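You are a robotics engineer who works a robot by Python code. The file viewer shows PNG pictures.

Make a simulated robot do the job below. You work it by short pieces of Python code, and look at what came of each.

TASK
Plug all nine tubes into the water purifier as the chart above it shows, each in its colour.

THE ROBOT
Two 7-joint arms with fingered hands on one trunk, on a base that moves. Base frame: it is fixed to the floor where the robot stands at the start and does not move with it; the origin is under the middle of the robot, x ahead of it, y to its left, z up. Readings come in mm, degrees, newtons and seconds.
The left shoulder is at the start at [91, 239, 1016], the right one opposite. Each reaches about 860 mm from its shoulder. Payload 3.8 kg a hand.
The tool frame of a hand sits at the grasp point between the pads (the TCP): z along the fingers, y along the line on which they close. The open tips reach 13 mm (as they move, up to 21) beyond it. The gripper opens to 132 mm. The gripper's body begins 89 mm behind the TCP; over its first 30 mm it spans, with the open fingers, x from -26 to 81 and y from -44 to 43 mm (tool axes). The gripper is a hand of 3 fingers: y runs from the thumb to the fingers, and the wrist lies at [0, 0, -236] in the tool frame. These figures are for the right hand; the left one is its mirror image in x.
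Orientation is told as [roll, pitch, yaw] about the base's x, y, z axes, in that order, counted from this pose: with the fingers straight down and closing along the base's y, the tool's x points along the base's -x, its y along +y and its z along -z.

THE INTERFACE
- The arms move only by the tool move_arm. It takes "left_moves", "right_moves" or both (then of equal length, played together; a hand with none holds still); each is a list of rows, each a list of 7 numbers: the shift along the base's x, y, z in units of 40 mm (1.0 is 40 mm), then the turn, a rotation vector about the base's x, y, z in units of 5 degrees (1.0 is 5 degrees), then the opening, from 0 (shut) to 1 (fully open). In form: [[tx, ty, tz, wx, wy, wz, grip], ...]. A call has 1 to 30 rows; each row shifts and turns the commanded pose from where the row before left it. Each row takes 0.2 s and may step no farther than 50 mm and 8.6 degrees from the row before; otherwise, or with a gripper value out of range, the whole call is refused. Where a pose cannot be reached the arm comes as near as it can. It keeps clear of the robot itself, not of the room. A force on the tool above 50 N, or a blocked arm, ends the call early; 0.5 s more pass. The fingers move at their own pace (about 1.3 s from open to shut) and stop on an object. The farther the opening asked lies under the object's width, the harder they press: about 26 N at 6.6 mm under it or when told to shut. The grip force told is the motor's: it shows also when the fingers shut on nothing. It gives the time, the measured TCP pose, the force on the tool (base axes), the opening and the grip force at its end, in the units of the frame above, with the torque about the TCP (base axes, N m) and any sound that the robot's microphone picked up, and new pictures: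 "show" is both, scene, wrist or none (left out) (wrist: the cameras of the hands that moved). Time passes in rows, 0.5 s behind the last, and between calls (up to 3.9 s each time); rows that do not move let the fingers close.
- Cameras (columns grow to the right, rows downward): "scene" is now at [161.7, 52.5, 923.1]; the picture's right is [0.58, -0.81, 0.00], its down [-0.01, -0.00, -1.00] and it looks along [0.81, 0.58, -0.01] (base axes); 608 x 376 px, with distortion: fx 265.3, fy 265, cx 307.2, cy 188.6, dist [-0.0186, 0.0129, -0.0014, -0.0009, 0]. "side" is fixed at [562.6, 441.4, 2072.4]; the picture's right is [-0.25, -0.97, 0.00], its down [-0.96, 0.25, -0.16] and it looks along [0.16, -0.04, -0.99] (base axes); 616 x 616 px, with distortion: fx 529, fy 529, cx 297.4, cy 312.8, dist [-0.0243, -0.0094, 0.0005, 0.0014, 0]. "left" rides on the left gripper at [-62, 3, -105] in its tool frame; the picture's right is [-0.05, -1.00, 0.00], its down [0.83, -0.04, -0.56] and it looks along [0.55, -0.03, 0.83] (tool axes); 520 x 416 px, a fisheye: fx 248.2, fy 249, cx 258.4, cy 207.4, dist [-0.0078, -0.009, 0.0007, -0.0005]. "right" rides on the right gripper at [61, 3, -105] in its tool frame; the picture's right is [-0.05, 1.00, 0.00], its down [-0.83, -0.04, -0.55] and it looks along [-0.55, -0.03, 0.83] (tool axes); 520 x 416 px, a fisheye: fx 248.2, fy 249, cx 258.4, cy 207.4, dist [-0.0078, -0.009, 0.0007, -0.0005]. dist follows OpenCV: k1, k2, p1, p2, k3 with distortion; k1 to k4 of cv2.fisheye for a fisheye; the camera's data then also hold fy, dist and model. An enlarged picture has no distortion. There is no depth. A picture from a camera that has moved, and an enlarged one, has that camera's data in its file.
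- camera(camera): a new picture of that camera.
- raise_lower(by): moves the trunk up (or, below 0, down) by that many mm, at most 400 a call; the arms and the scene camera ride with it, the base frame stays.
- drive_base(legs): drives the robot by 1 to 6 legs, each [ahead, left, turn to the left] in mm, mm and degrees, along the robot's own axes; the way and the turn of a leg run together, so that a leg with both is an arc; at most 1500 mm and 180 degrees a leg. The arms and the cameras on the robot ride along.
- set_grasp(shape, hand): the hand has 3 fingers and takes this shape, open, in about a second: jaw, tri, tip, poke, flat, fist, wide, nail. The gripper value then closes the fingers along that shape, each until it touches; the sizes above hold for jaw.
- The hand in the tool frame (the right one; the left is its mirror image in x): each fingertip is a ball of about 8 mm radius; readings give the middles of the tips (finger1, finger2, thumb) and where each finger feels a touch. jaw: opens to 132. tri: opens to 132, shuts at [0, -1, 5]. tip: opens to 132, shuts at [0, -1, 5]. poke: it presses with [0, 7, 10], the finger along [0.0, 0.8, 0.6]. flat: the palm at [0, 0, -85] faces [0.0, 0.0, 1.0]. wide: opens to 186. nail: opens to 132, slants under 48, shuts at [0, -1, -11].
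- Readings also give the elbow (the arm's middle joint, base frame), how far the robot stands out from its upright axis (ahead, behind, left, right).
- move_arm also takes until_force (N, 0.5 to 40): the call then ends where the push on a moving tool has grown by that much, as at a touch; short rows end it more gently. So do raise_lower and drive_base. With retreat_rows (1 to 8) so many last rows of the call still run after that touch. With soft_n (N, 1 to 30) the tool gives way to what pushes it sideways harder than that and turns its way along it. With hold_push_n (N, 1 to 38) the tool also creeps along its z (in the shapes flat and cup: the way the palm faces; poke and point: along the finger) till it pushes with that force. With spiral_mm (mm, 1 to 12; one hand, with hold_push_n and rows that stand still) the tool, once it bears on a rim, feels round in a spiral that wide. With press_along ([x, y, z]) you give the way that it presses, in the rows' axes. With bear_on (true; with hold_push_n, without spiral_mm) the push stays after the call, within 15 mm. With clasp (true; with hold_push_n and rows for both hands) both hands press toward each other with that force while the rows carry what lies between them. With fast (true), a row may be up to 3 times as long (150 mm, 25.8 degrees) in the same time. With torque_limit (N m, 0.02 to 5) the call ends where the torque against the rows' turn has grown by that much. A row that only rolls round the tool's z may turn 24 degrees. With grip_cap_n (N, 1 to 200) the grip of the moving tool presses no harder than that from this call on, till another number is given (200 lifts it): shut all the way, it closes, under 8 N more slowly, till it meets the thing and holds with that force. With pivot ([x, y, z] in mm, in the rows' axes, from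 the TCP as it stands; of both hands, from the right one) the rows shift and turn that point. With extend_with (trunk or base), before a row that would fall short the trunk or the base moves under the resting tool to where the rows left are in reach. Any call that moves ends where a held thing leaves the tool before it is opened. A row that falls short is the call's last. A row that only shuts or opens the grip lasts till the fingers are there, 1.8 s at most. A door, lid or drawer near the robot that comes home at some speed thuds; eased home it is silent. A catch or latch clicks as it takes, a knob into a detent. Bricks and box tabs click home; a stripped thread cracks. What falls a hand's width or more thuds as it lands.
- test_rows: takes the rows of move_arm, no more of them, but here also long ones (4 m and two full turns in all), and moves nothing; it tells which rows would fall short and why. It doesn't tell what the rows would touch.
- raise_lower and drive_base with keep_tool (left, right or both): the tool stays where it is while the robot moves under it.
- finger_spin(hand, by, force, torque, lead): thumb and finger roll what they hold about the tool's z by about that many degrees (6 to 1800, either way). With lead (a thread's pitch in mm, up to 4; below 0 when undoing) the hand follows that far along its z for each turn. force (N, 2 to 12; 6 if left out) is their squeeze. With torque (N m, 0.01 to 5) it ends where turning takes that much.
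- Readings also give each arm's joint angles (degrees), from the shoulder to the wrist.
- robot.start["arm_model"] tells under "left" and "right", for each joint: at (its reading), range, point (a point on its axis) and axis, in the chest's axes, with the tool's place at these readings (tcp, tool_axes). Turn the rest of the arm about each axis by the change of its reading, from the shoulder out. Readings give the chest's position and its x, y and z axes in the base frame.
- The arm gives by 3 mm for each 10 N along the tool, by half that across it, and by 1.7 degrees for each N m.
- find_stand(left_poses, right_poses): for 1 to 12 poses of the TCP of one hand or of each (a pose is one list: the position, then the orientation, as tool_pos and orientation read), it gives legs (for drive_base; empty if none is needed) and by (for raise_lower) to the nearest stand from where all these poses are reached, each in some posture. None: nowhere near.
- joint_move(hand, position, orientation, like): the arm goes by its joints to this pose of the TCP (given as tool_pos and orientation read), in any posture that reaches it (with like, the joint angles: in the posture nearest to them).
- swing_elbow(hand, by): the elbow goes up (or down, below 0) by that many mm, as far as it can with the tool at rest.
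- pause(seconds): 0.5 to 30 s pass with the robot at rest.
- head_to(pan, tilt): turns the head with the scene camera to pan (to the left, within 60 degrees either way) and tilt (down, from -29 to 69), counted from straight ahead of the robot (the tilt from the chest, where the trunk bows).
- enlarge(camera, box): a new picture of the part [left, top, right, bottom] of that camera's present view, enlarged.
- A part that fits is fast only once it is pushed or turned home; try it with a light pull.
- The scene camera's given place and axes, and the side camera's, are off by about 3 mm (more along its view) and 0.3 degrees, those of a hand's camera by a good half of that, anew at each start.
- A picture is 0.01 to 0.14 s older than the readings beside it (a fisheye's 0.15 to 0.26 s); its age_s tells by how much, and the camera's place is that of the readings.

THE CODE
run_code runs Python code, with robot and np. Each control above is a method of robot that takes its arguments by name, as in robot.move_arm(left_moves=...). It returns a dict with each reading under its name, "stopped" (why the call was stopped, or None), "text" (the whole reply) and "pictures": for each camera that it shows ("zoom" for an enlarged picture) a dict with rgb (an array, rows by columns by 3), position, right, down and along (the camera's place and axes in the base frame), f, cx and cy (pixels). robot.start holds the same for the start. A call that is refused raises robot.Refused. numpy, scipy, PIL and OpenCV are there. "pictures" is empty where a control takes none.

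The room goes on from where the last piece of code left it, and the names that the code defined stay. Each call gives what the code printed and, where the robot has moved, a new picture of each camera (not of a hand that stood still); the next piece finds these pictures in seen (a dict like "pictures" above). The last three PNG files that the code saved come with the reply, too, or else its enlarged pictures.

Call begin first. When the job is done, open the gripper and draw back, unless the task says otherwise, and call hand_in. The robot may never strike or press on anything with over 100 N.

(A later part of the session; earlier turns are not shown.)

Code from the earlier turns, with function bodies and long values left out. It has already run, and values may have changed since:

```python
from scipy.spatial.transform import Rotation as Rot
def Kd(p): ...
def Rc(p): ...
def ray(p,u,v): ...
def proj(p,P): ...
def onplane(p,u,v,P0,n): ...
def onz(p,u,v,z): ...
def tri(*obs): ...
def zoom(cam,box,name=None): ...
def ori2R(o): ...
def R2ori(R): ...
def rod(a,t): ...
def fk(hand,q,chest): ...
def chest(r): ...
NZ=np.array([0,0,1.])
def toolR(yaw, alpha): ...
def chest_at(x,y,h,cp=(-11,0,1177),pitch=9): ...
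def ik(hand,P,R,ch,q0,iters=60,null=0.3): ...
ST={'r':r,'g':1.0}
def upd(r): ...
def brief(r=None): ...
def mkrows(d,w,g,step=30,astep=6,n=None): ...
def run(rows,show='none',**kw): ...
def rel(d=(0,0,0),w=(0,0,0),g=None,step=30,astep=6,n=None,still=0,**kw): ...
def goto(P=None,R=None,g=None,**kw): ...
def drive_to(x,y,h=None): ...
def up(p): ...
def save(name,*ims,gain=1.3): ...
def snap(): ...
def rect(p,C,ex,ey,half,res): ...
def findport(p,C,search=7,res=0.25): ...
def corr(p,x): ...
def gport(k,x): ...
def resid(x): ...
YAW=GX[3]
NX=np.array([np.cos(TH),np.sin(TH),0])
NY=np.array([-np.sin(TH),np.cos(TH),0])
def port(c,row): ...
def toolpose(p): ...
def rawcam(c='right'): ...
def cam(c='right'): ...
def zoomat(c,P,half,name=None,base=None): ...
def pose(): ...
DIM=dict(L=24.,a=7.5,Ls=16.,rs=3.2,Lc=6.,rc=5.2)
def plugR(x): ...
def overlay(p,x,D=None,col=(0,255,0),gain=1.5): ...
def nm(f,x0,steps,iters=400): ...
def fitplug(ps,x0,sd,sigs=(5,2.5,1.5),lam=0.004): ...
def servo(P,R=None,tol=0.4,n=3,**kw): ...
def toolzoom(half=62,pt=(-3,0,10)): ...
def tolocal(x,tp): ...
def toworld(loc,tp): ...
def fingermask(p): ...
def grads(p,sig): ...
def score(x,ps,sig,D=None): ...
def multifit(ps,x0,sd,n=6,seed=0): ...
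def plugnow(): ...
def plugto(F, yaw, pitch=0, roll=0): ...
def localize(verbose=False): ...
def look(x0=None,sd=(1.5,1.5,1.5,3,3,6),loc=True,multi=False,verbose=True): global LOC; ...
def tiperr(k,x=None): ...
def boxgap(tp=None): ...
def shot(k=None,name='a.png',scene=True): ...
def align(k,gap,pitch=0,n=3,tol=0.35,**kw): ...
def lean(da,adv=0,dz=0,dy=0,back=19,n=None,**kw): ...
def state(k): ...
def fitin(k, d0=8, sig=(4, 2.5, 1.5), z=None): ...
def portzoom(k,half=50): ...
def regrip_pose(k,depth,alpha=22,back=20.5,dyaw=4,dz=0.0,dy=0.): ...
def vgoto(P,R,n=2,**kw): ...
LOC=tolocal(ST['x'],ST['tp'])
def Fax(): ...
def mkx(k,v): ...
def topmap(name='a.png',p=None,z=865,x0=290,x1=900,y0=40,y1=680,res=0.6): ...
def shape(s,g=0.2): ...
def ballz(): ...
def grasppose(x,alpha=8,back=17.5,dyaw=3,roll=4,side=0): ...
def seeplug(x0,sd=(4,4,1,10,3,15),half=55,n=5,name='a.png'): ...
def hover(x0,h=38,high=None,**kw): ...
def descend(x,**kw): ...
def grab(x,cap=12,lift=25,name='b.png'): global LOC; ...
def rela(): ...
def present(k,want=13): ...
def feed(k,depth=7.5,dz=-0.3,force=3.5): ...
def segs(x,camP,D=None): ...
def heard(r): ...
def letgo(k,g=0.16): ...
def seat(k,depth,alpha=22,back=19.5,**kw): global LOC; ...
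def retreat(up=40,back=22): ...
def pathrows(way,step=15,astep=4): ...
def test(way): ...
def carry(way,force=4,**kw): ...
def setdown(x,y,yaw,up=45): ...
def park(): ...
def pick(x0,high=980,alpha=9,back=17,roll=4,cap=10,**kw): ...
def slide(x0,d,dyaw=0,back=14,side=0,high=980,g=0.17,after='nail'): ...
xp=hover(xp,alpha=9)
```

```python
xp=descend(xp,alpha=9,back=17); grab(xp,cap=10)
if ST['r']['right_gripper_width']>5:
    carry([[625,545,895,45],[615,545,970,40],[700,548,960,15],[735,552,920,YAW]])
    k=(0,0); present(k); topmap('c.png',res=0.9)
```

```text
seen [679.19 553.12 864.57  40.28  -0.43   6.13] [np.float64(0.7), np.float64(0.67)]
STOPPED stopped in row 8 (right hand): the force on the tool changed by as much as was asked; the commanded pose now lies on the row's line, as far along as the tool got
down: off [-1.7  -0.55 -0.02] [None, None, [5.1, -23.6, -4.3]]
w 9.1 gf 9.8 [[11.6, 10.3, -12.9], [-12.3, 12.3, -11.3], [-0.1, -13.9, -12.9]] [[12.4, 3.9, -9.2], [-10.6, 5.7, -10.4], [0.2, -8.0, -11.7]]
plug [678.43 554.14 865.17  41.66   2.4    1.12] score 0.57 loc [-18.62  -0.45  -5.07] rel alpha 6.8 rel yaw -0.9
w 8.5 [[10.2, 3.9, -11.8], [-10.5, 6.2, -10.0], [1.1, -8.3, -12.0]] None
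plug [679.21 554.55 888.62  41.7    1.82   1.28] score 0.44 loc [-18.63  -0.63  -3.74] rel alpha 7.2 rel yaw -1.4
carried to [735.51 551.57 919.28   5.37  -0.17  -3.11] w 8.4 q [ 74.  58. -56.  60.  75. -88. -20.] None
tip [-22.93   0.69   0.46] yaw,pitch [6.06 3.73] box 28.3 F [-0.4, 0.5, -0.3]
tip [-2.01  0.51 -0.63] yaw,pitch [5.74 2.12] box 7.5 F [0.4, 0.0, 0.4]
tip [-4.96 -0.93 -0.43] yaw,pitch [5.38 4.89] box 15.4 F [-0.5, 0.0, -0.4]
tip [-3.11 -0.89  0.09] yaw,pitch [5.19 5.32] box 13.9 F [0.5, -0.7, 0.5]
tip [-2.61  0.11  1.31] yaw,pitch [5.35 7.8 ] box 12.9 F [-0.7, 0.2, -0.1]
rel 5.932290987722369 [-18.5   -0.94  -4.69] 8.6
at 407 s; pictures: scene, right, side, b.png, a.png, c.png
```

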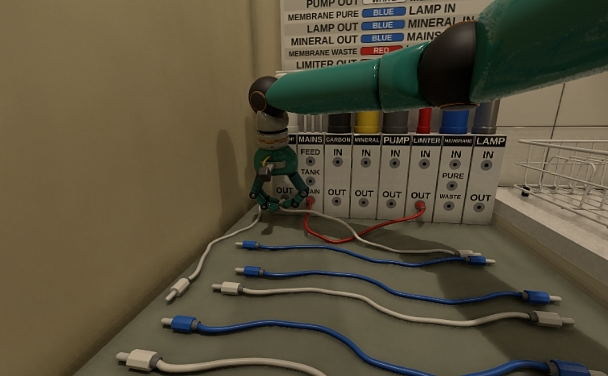

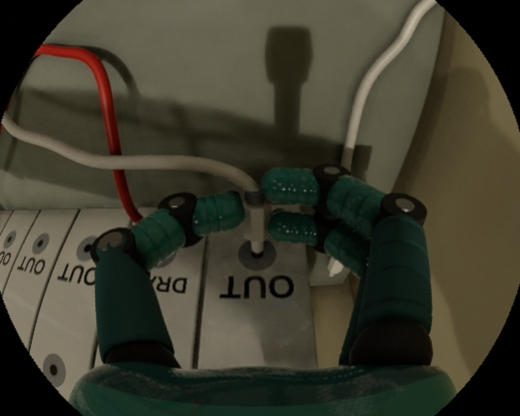

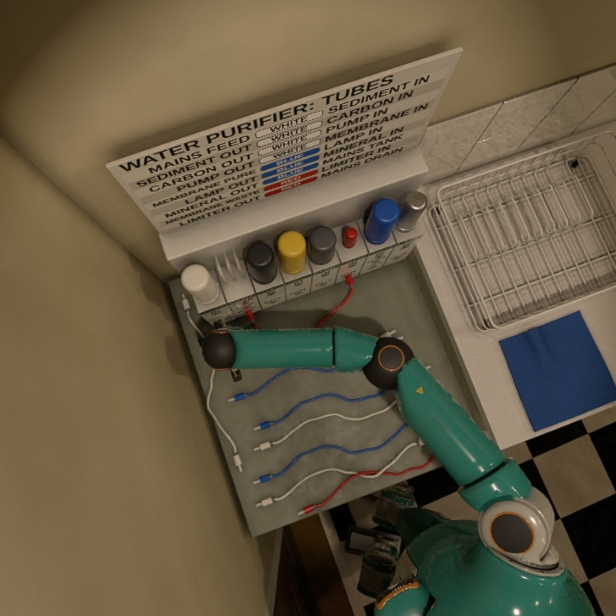

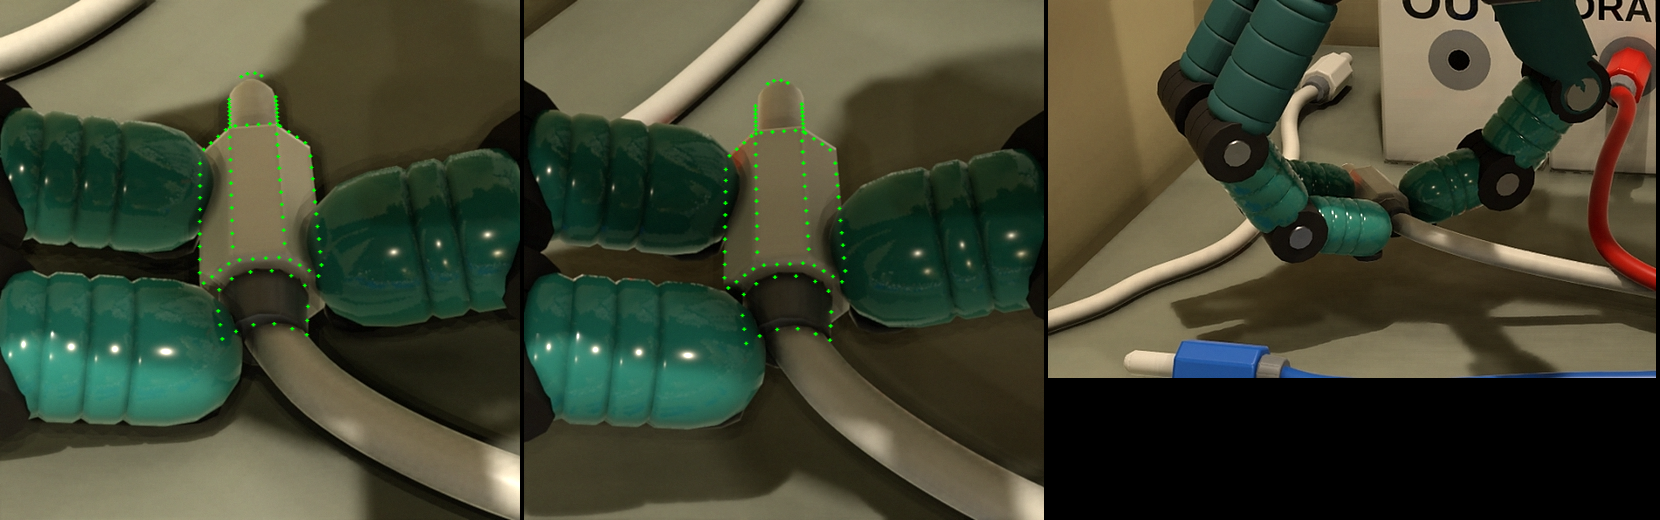

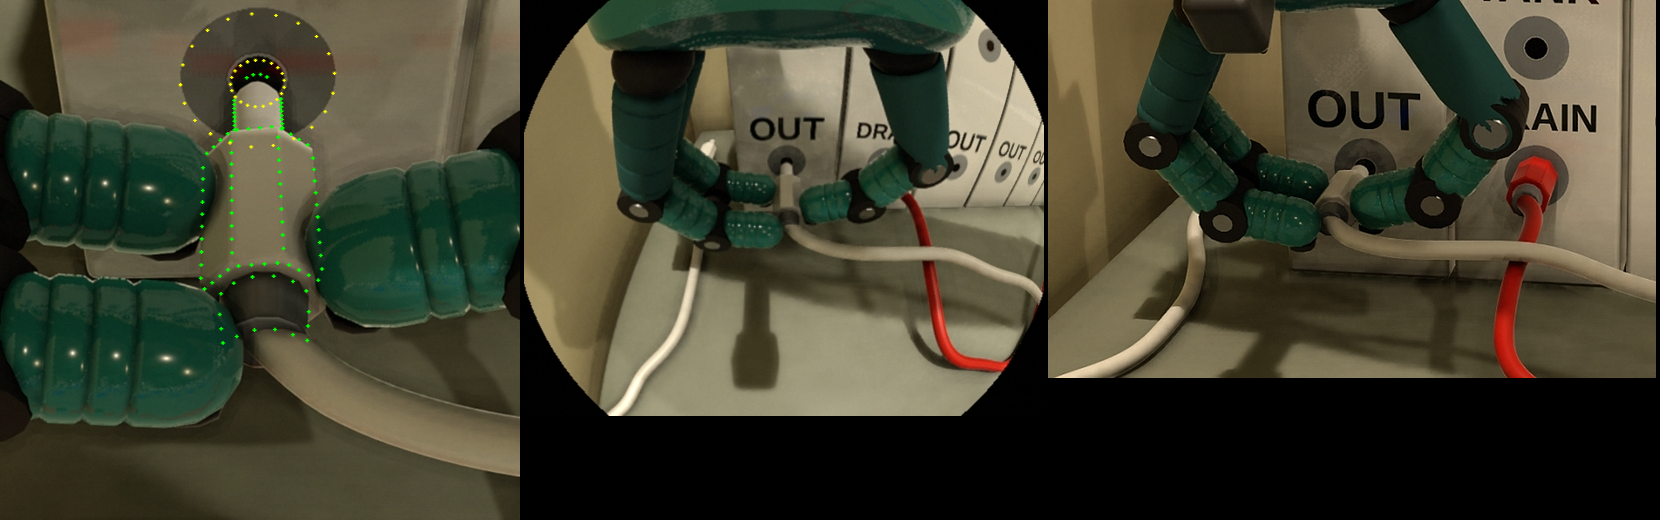

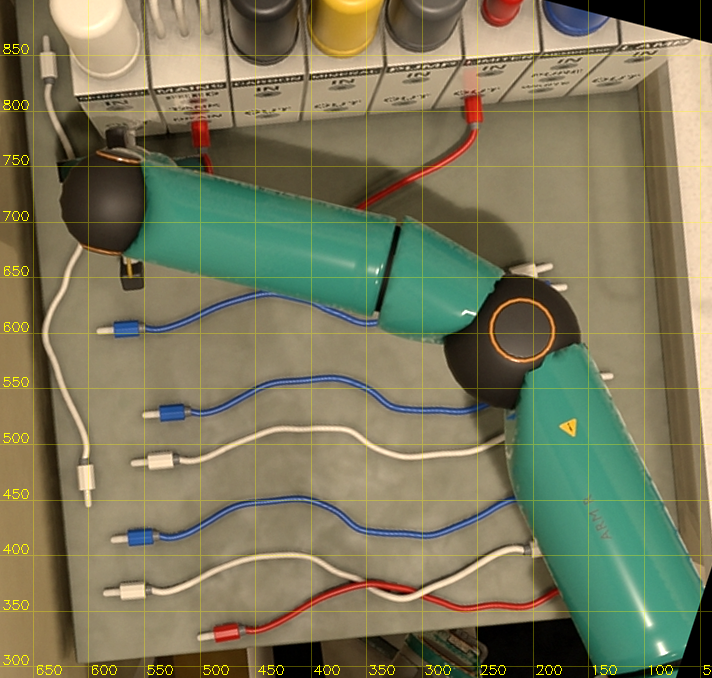

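```python
_segs2=segs
def segs(x,camP,D=None):
    D=D or DIM; A,T,W,o=_segs2(x,camP,D); R=plugR(x); c=R.T@(camP-x[:3]); phi=np.arctan2(c[2],c[1])
    loc=(A-x[:3])@R; W=np.where(loc[:,0]>D['Ls']-0.1,W*2.2,W)
    return A,T,W,o
x0=ST['x'].copy(); x0[4]=5.5
look(x0=x0,multi=True,sd=(1.2,1.2,1.2,2,2,5)); print(tiperr(k)); shot(k,'b.png')
r=feed(k); shot(k)
```

```text
loc [(3, 0), (4, 0)] [-0.01 -0.66 -0.17  0.03 -0.04  0.03] 0.38
plug [759.49 555.01 897.82   5.38   4.37  -4.79] score 0.58 loc [-18.1   -0.89  -4.75] rel alpha 9.4 rel yaw -1.8
[-2.91  0.15  0.31]
tip [5.4  0.2  0.79] yaw,pitch [4.4  7.66] box 4.3 rel a 6.1 loc [-17.92  -1.35  -4.95] F [-1.65 -0.19 -0.62] w 8.5 gf 9.6 []
at 410 s; pictures: scene, right, side, b.png, a.png
```

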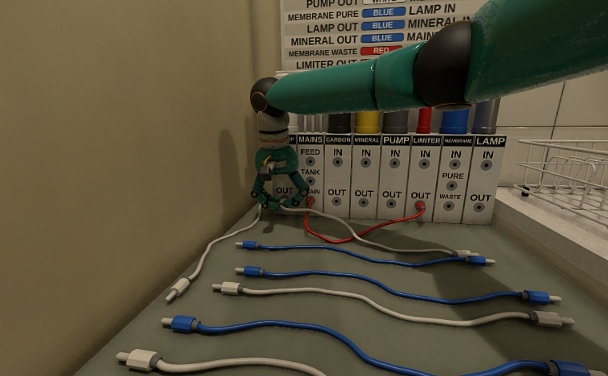

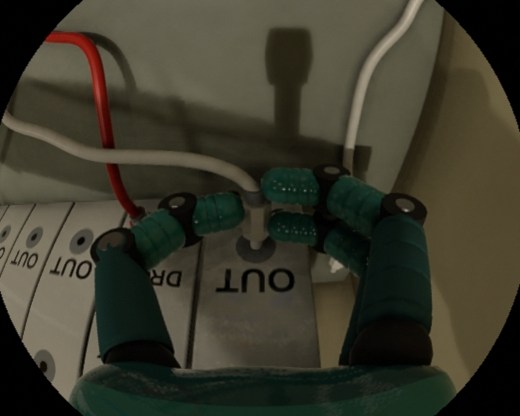

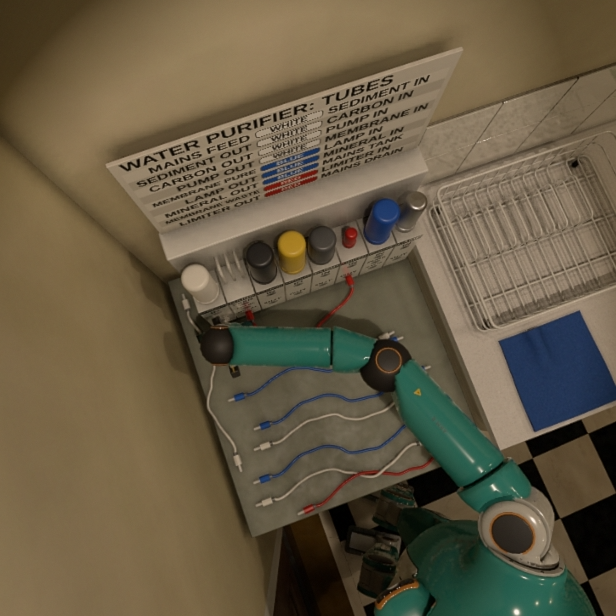

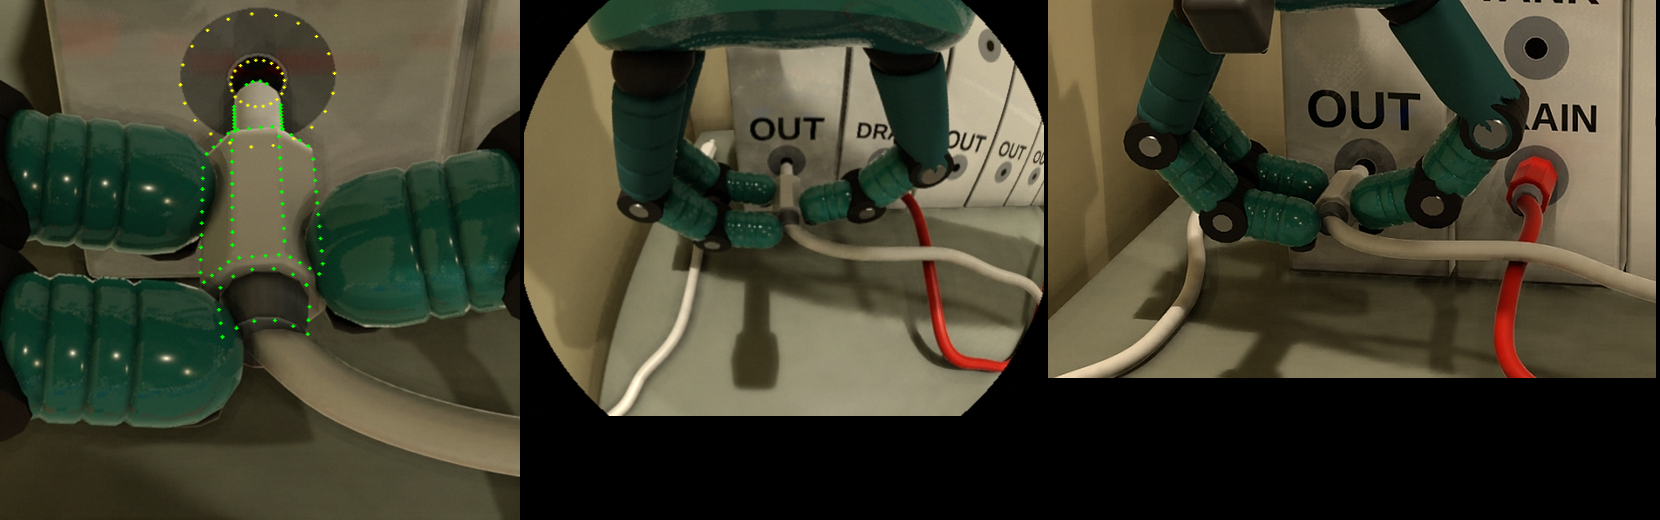

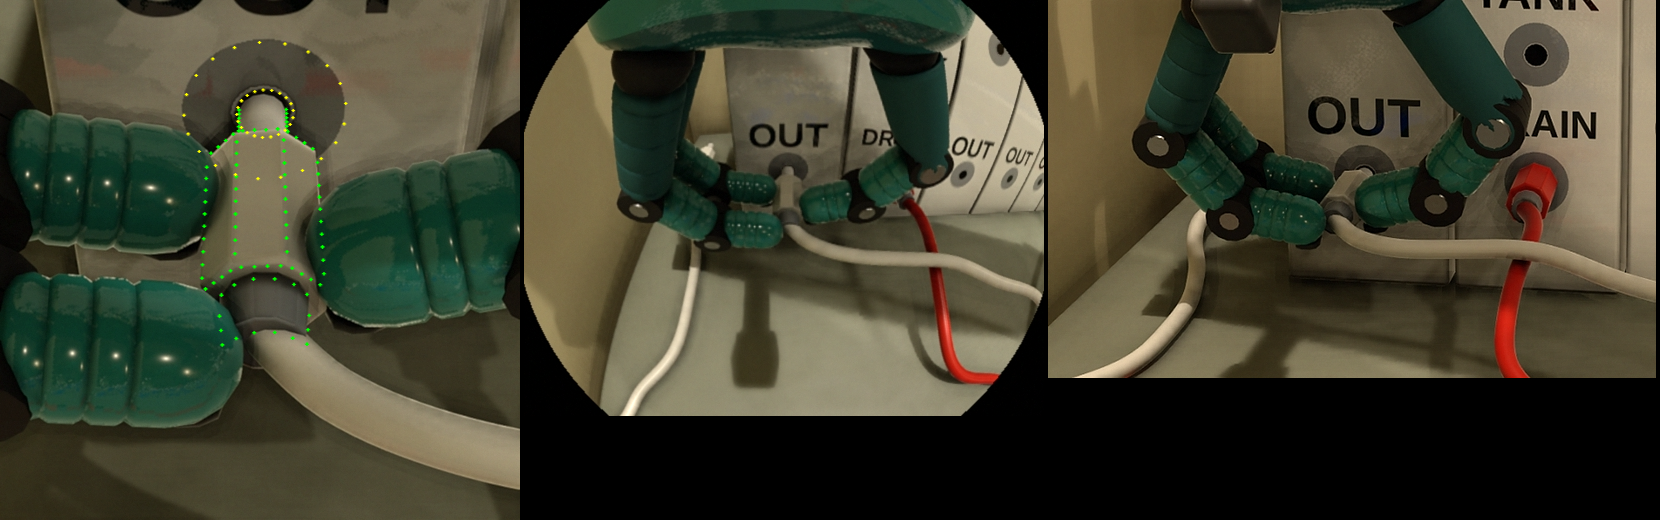

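```python
r=rel(NX*3,n=3,still=2,until_force=3); state(k)
v,s=letgo(k); shot(k,'a.png')
if v[0]>3 and s>0.42: print(seat(k,v[0],back=18.5))
```

```text
tip [7.22 0.26 1.34] yaw,pitch [4.19 9.72] box 3.1 rel a 4.1 loc [-18.36  -1.32  -4.16] F [-4.25 -0.36 -0.07] w 8.5 gf 10.2 []
free in port: depth,yaw,pitch,roll,dy,dz [ 5.09  4.4   2.82 -6.49  0.32  0.25] 0.56
regrip err [-1.77  0.16  0.2 ]
w 9.0 [[8.7, 4.6, -13.3], [-11.1, 6.7, -10.4], [-0.4, -6.5, -11.4]]
13.4 [-9.79 -1.1   0.03] []
14.9 [-11.16  -1.84   1.77] []
16.4 [-9.52 -1.39  1.69] ['heard: snap']
home [-9.93 -1.49  0.75] []
pull [1.6  2.27 2.18] []
pull [3.78 2.1  1.58] []
final [16.46  6.38  0.36 -6.    0.11  0.17] 0.63
True
at 427 s; pictures: scene, right, side, a.png, b.png
```

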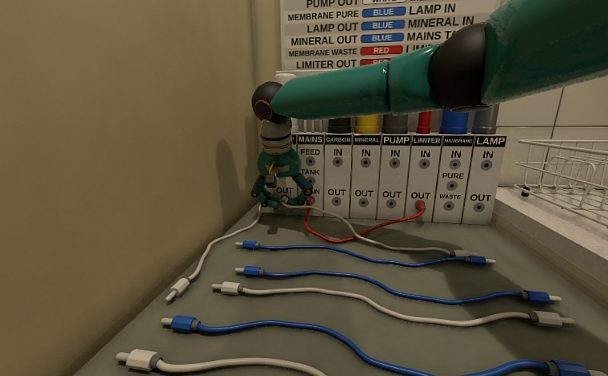

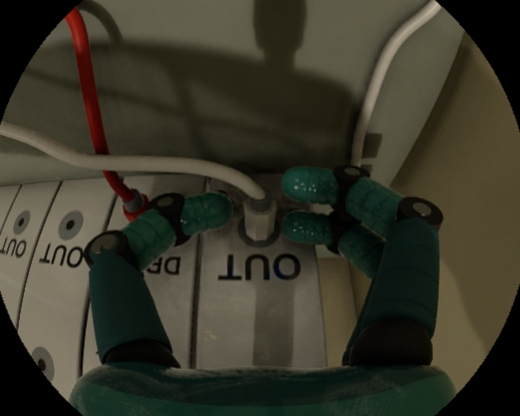

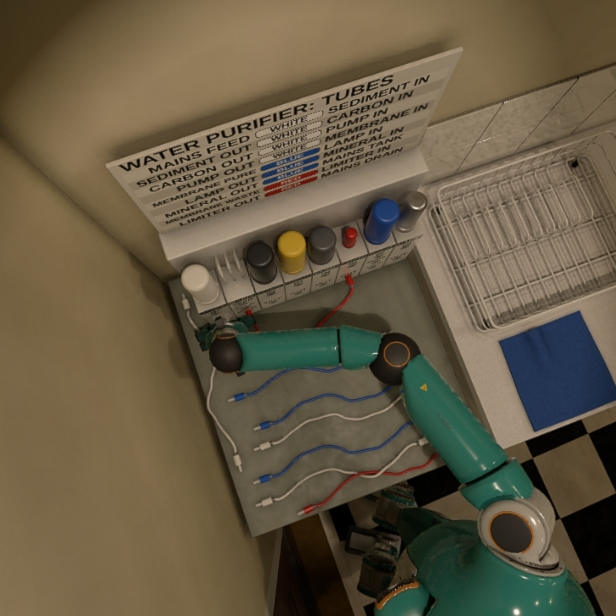

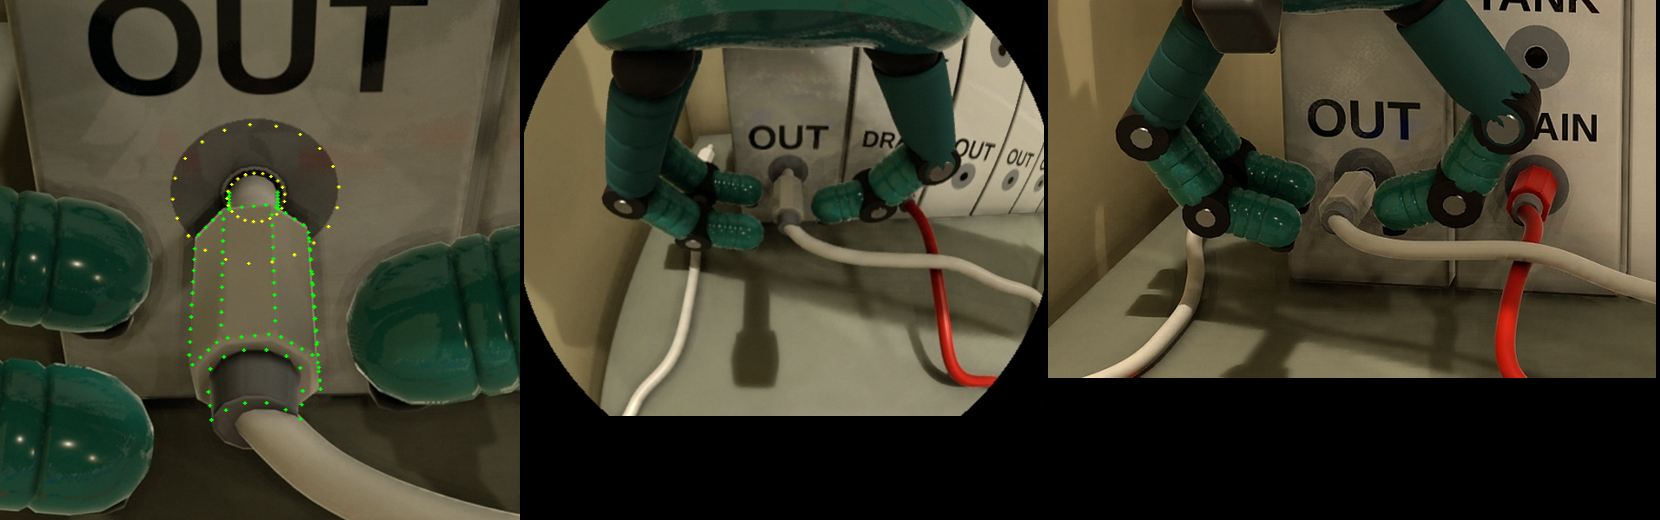

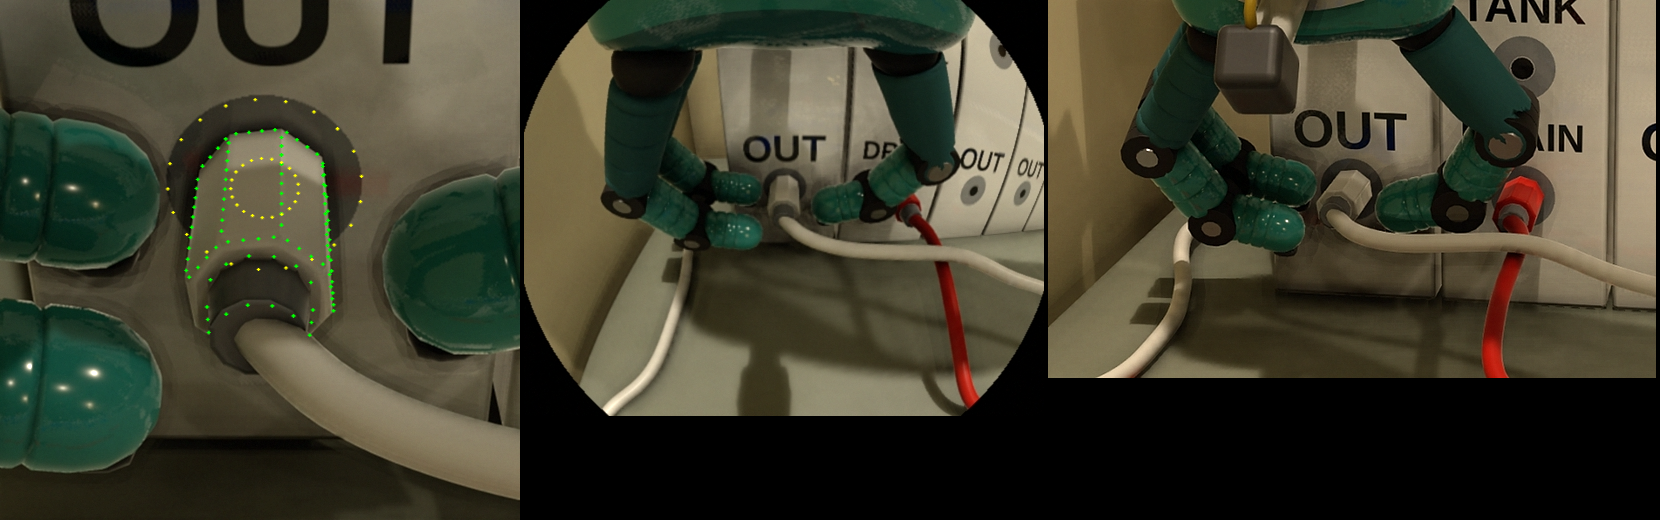

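```python
retreat(); park(); topmap('a.png'); save('b.png',zoom('scene',[220,140,540,338])['rgb'])
```

```text
at 433 s; pictures: scene, right, side, a.png, b.png
```

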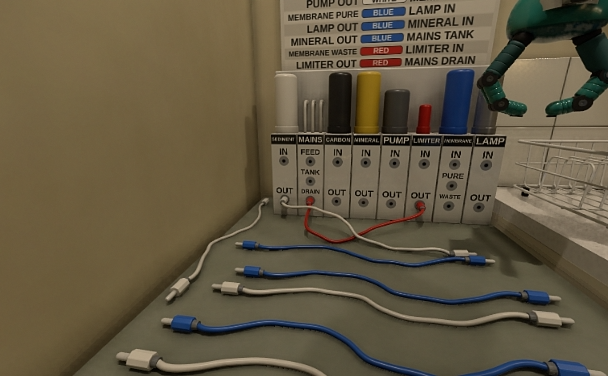

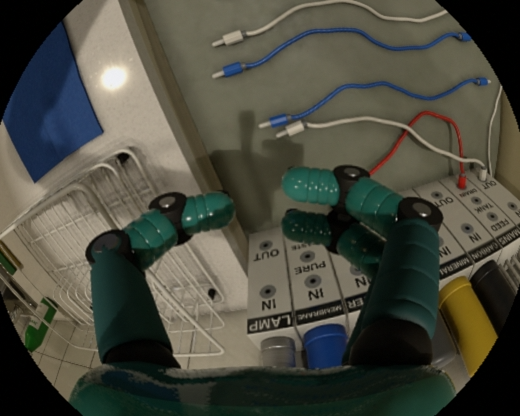

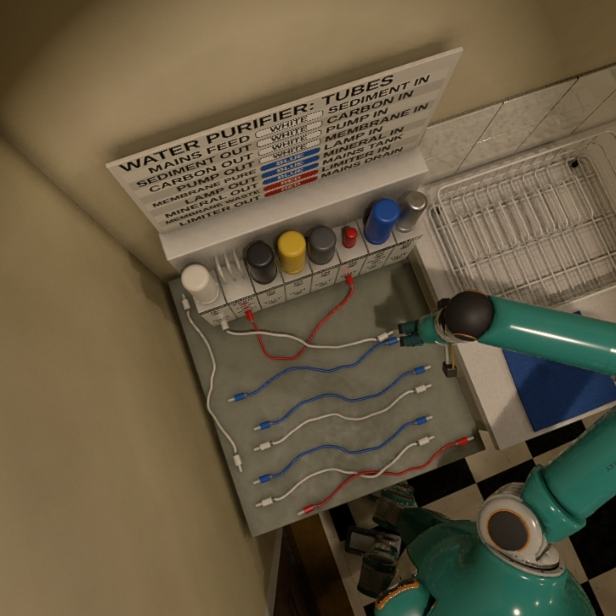

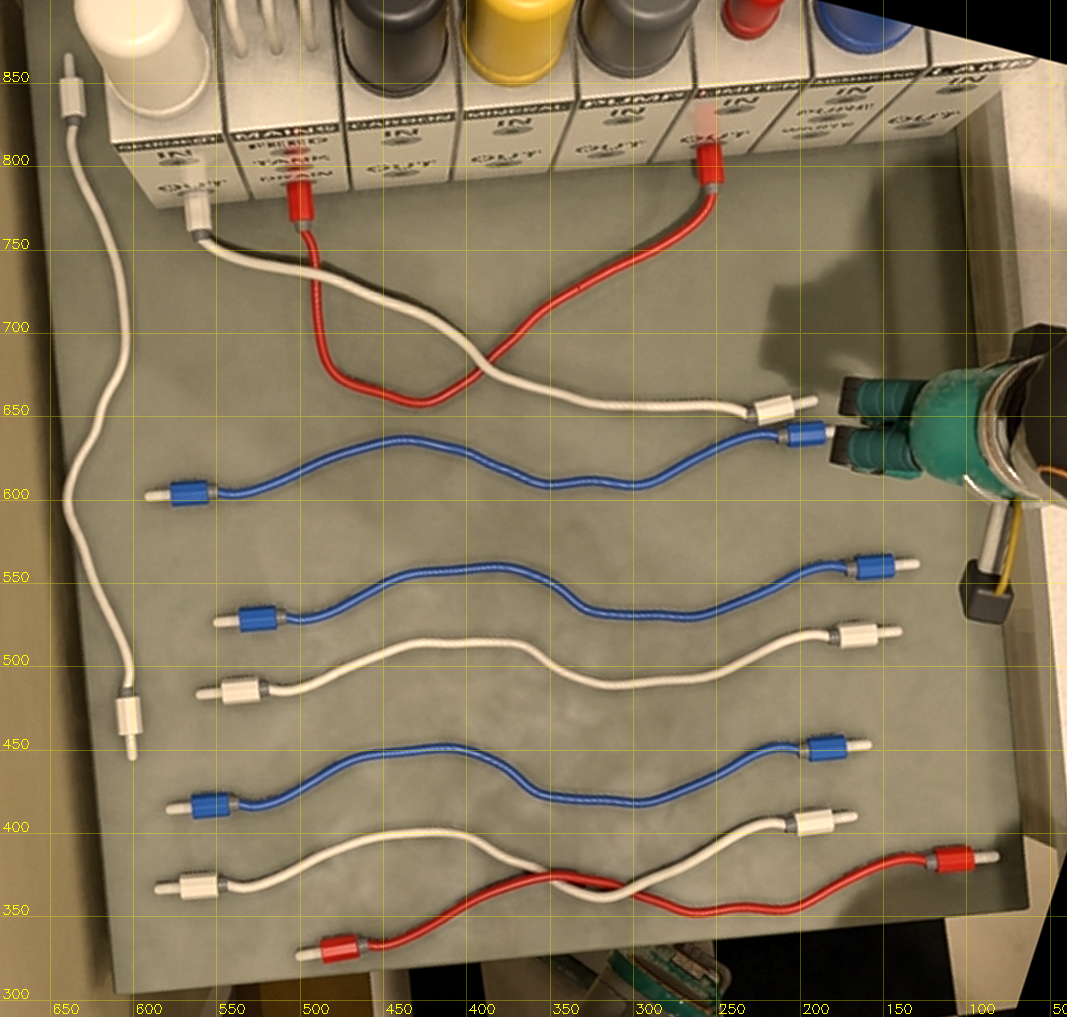

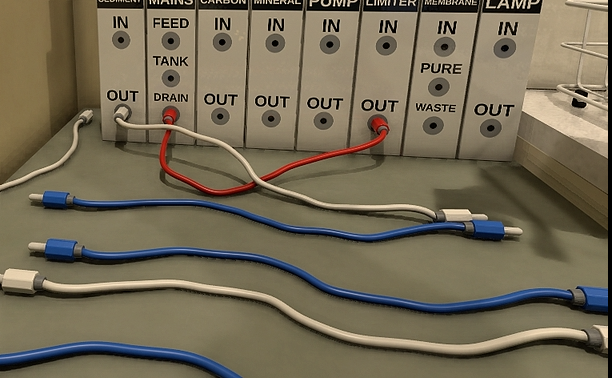

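```python
xp=slide([485,548,865,95,0,0],[-13,0],0,back=14)
xp=hover(xp,alpha=9); brief()
```

```text
seen [487.53 546.84 865.01  95.09  -0.71  17.96] [np.float64(0.68), np.float64(0.68), np.float64(0.68), np.float64(0.67), np.float64(0.61)]
seen [487.37 545.84 865.32  95.52  -0.4   26.01] [np.float64(0.66), np.float64(0.66)]
STOPPED stopped in row 4 (right hand): the force on the tool changed by as much as was asked; the commanded pose now lies on the row's line, as far along as the tool got
down: off [ 0.4  -0.24  1.74] [None, None, [5.0, -22.9, 14.6]]
9.7
seen [475.59 545.82 865.06  97.22  -0.27  25.71] [np.float64(0.63), np.float64(0.62), np.float64(0.62), np.float64(0.62), np.float64(0.62)]
t 455.8 pos [476.7, 531.1, 897.0] ori [3.7, -9.2, 98.1] F [0.0, 0.3, -0.7] w 25.5 gf 0.0 q [ 66.  65. -58. 109.  82. -79. -72.] elb [ 604.  218. 1136.] stop None
at 456 s; pictures: scene, right, side, a.png
```

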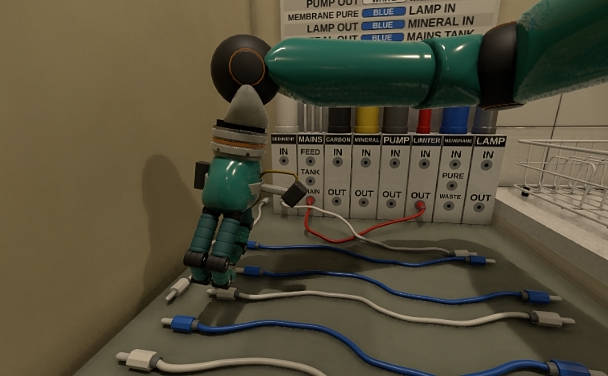

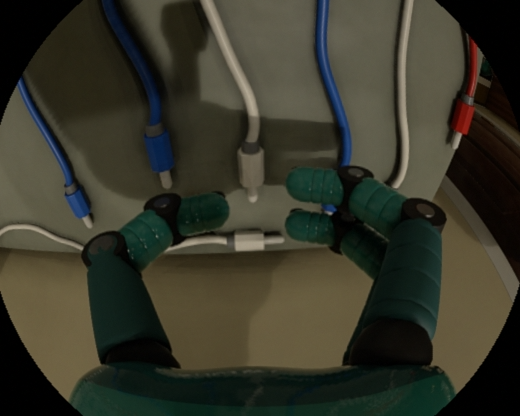

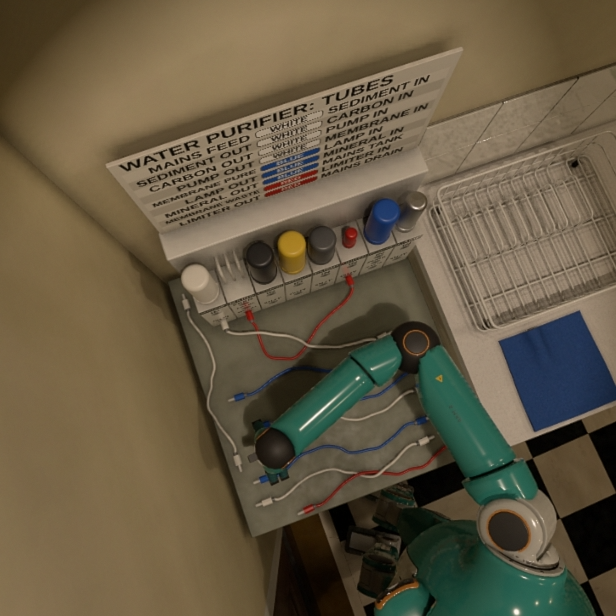

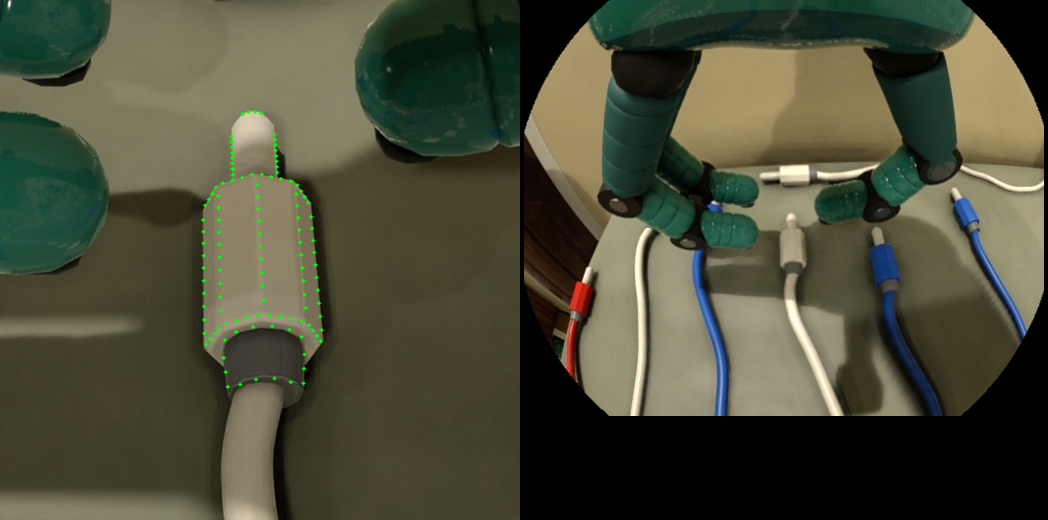

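```python
def present(k,want=13.5,first=22):
    pit=lambda:float(np.clip(want-rela(),0,4.5))
    look(verbose=False,multi=True,sd=(1.2,1.2,1.2,3,2.5,6)); align(k,first,pit(),n=1); align(k,3.5,pit(),n=3,tol=0.7); print('rel',round(rela(),1),LOC[0],ST['r']['right_gripper_width'],'score',round(score(ST['x'],[ST['z']],1.5),2)); shot(k)
def over(k,gap=45,up=25): return list(port(*k)-NX*gap+NZ*up)+[YAW]
xp=descend(xp,alpha=9,back=17); grab(xp,cap=10)
k=(2,0)
if ST['r']['right_gripper_width']>5:
    carry([[480,535,950,90],[600,500,975,55],[700,450,965,20],over(k)])
    present(k); topmap('c.png',res=0.9)
```

```text
seen [474.68 544.9  865.14  97.51  -0.28  25.44] [np.float64(0.63), np.float64(0.56)]
STOPPED stopped in row 7 (right hand): the force on the tool changed by as much as was asked; the commanded pose now lies on the row's line, as far along as the tool got
down: off [ 0.62 -0.83  1.3 ] None
w 9.4 gf 9.9 [[12.0, 10.1, -11.3], [-12.0, 10.3, -11.1], [0.3, -14.6, -13.3]] [[12.5, 4.5, -9.1], [-10.8, 7.1, -10.2], [0.1, -8.7, -12.0]]
plug [475.67 544.23 865.38  98.21   0.    25.19] score 0.55 loc [-16.34  -1.18  -5.2 ] rel alpha 8.9 rel yaw -1.8
w 9.0 [[10.9, 4.7, -11.2], [-10.8, 5.7, -9.5], [0.4, -8.1, -11.3]] None
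plug [475.68 543.22 888.92  97.48   0.16  29.12] score 0.5 loc [-15.81  -1.17  -5.3 ] rel alpha 8.7 rel yaw -2.9
carried to [744.05 434.3  925.42   5.25   0.05  24.45] w 8.7 q [ 61.  80. -54.  86.  81. -83. -17.] None
tip [-23.4   -0.04   0.11] yaw,pitch [6.17 5.29] box 24.9 F [-0.6, 0.3, 0.4]
tip [-3.98  0.28 -0.15] yaw,pitch [6.23 4.45] box 5.9 F [-0.4, -0.7, -0.1]
rel 6.4 [-15.63  -1.18  -5.22] 8.6 score 0.59
at 480 s; pictures: scene, right, side, b.png, a.png, c.png
```

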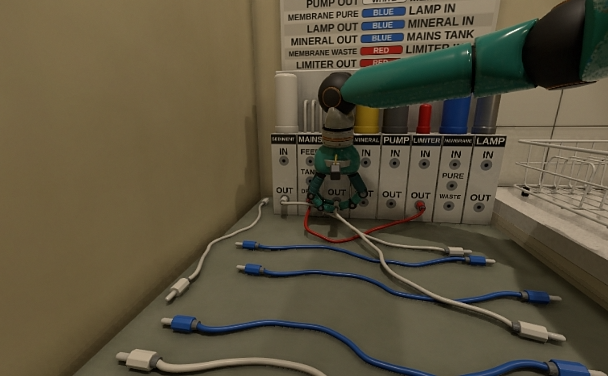

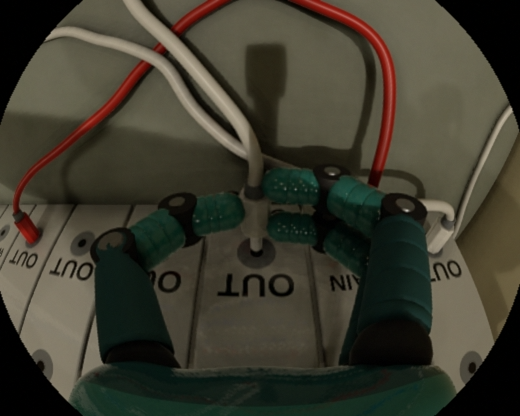

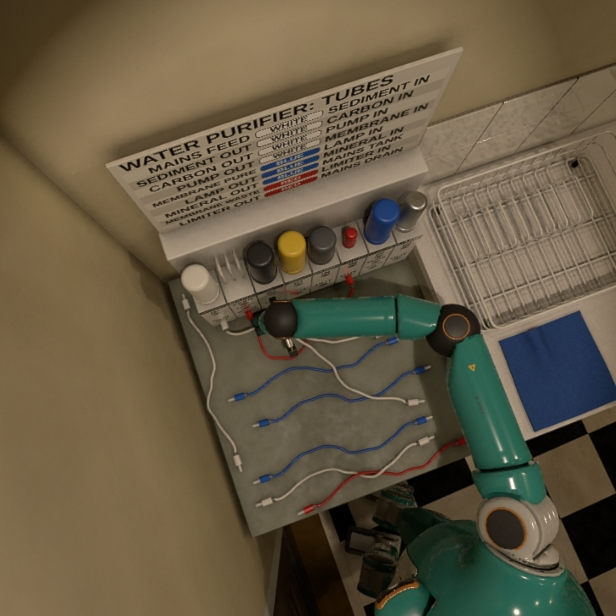

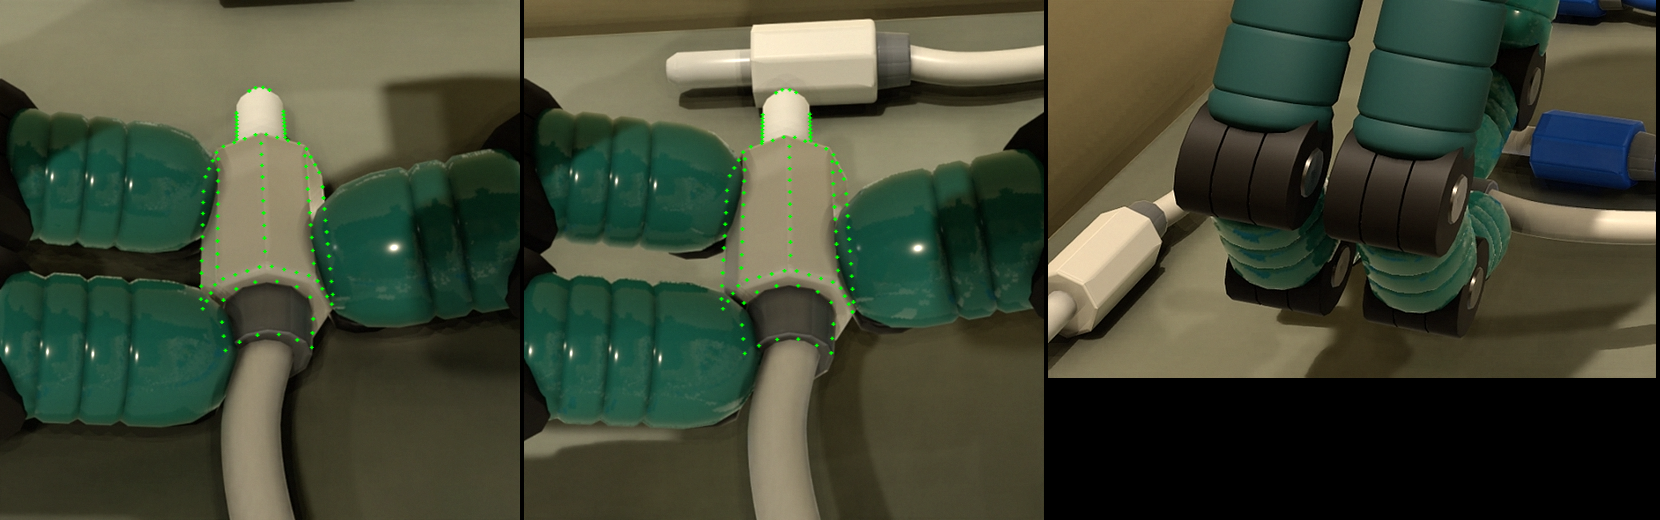

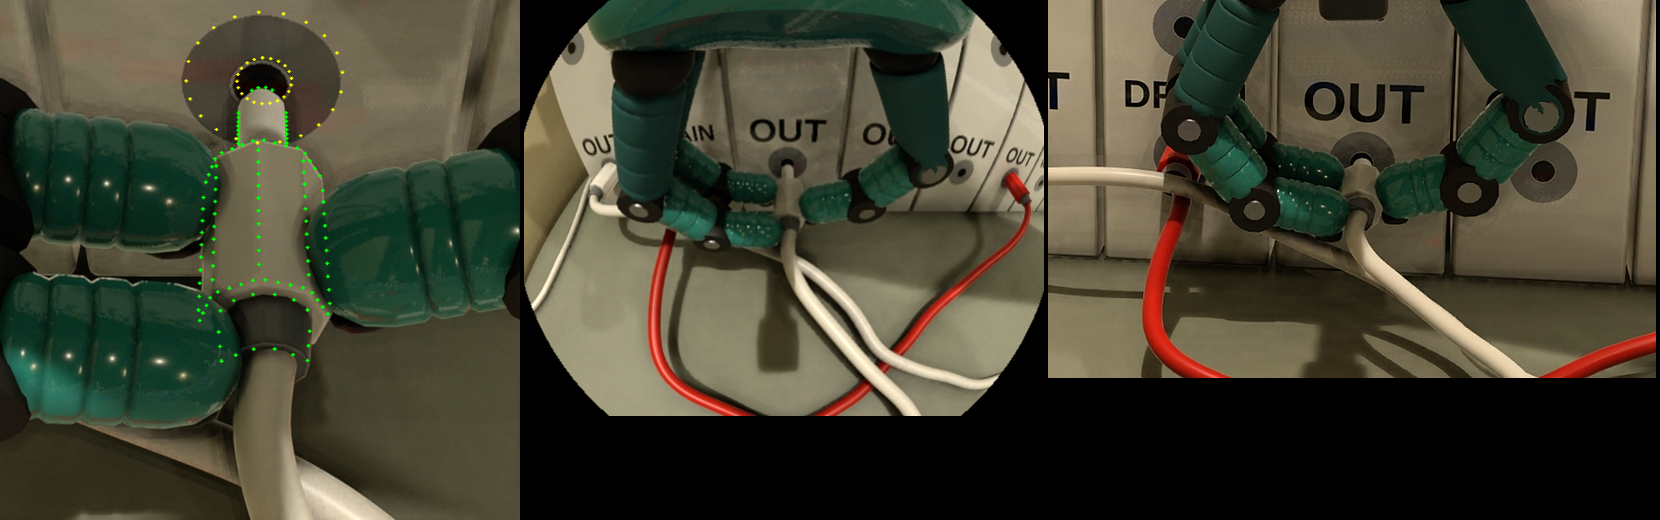

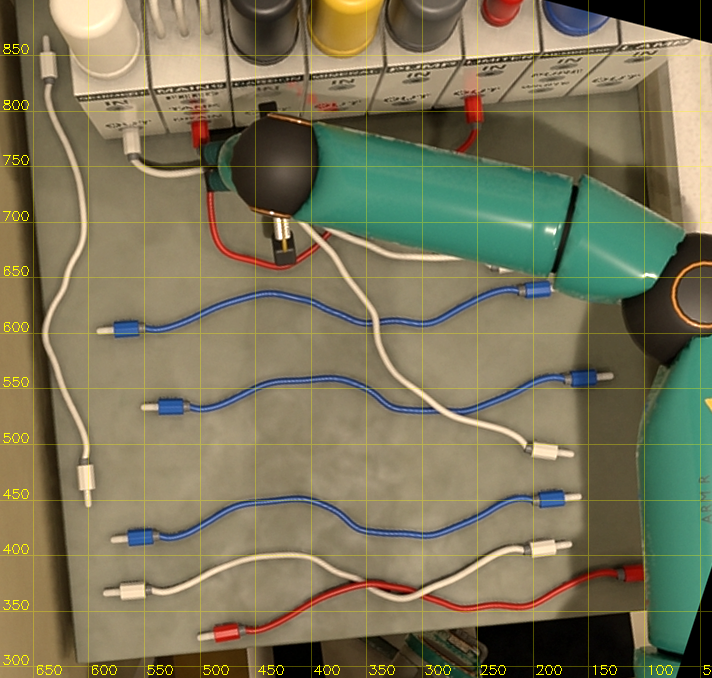

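```python
def boxroom(k): return boxgap()+(0 if k[1]==0 else 11)
def tiplean(da):
    x=ST['x']; C=x[:3]+plugR(x)[:,0]*DIM['Ls']; P,R=ST['tp']; w=-NY*da; Rw=Rot.from_rotvec(np.radians(w)).as_matrix()
    rel(C+Rw@(P-C)-P,w,n=3,still=1); look(verbose=False)
def feed(k,depth=7.5,dz=-0.3,force=3.5):
    e=tiperr(k); adv=min(depth-e[0],boxroom(k)-0.5)
    d0=-NY*e[1]+NZ*(dz-e[2])+NX*max(0,min(2,-e[0]-1.5)); rest=adv-d0@NX
    rows=mkrows(d0,[0,0,0],ST['g'],n=2)+mkrows(NX*rest+NZ*rest*0.04,[0,0,0],ST['g'],n=int(max(2,rest)))+[[0]*6+[ST['g']]]*2
    r=run(rows,until_force=force); state(k); return r
def stage1(k):
    e=tiperr(k)
    if boxroom(k)+e[0]<4.5 and ST['x'][4]<6: tiplean(2); print('leaned',tiperr(k),boxroom(k))
    r=feed(k)
    for i in range(3):
        d=tiperr(k)[0]
        if r['stopped'] or Fax()[0]<-3.2 or d>=7: break
        adv=min(3,7.8-d); need=max(0,adv+0.5-boxroom(k))/1.8
        r=lean(min(3,need),adv=adv,n=3,until_force=4); state(k)
    return tiperr(k)[0]
def insert(k,**kw):
    d=stage1(k)
    if d<5: shot(k,'a.png'); print('not in far enough'); return False
    v,s=letgo(k); shot(k,'a.png')
    if v[0]>2.5 and s>0.42: return seat(k,v[0],back=18.5,**kw)
    return False
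ok=insert(k); print(ok)
```

```text
leaned [-1.33  1.11 -1.32] 6.616702435995728
tip [ 4.18 -1.73  1.52] yaw,pitch [7.64 8.98] box 0.3 rel a 3.7 loc [-15.14  -0.9   -5.84] F [-1.16 -0.16  0.36] w 8.6 gf 9.7 []
tip [ 4.47 -0.17  2.07] yaw,pitch [ 9.2  10.97] box 3.5 rel a 3.8 loc [-15.01  -0.61  -5.11] F [-4.03 -0.08 -0.13] w 8.6 gf 10.0 []
not in far enough
False
at 485 s; pictures: scene, right, side, a.png
```

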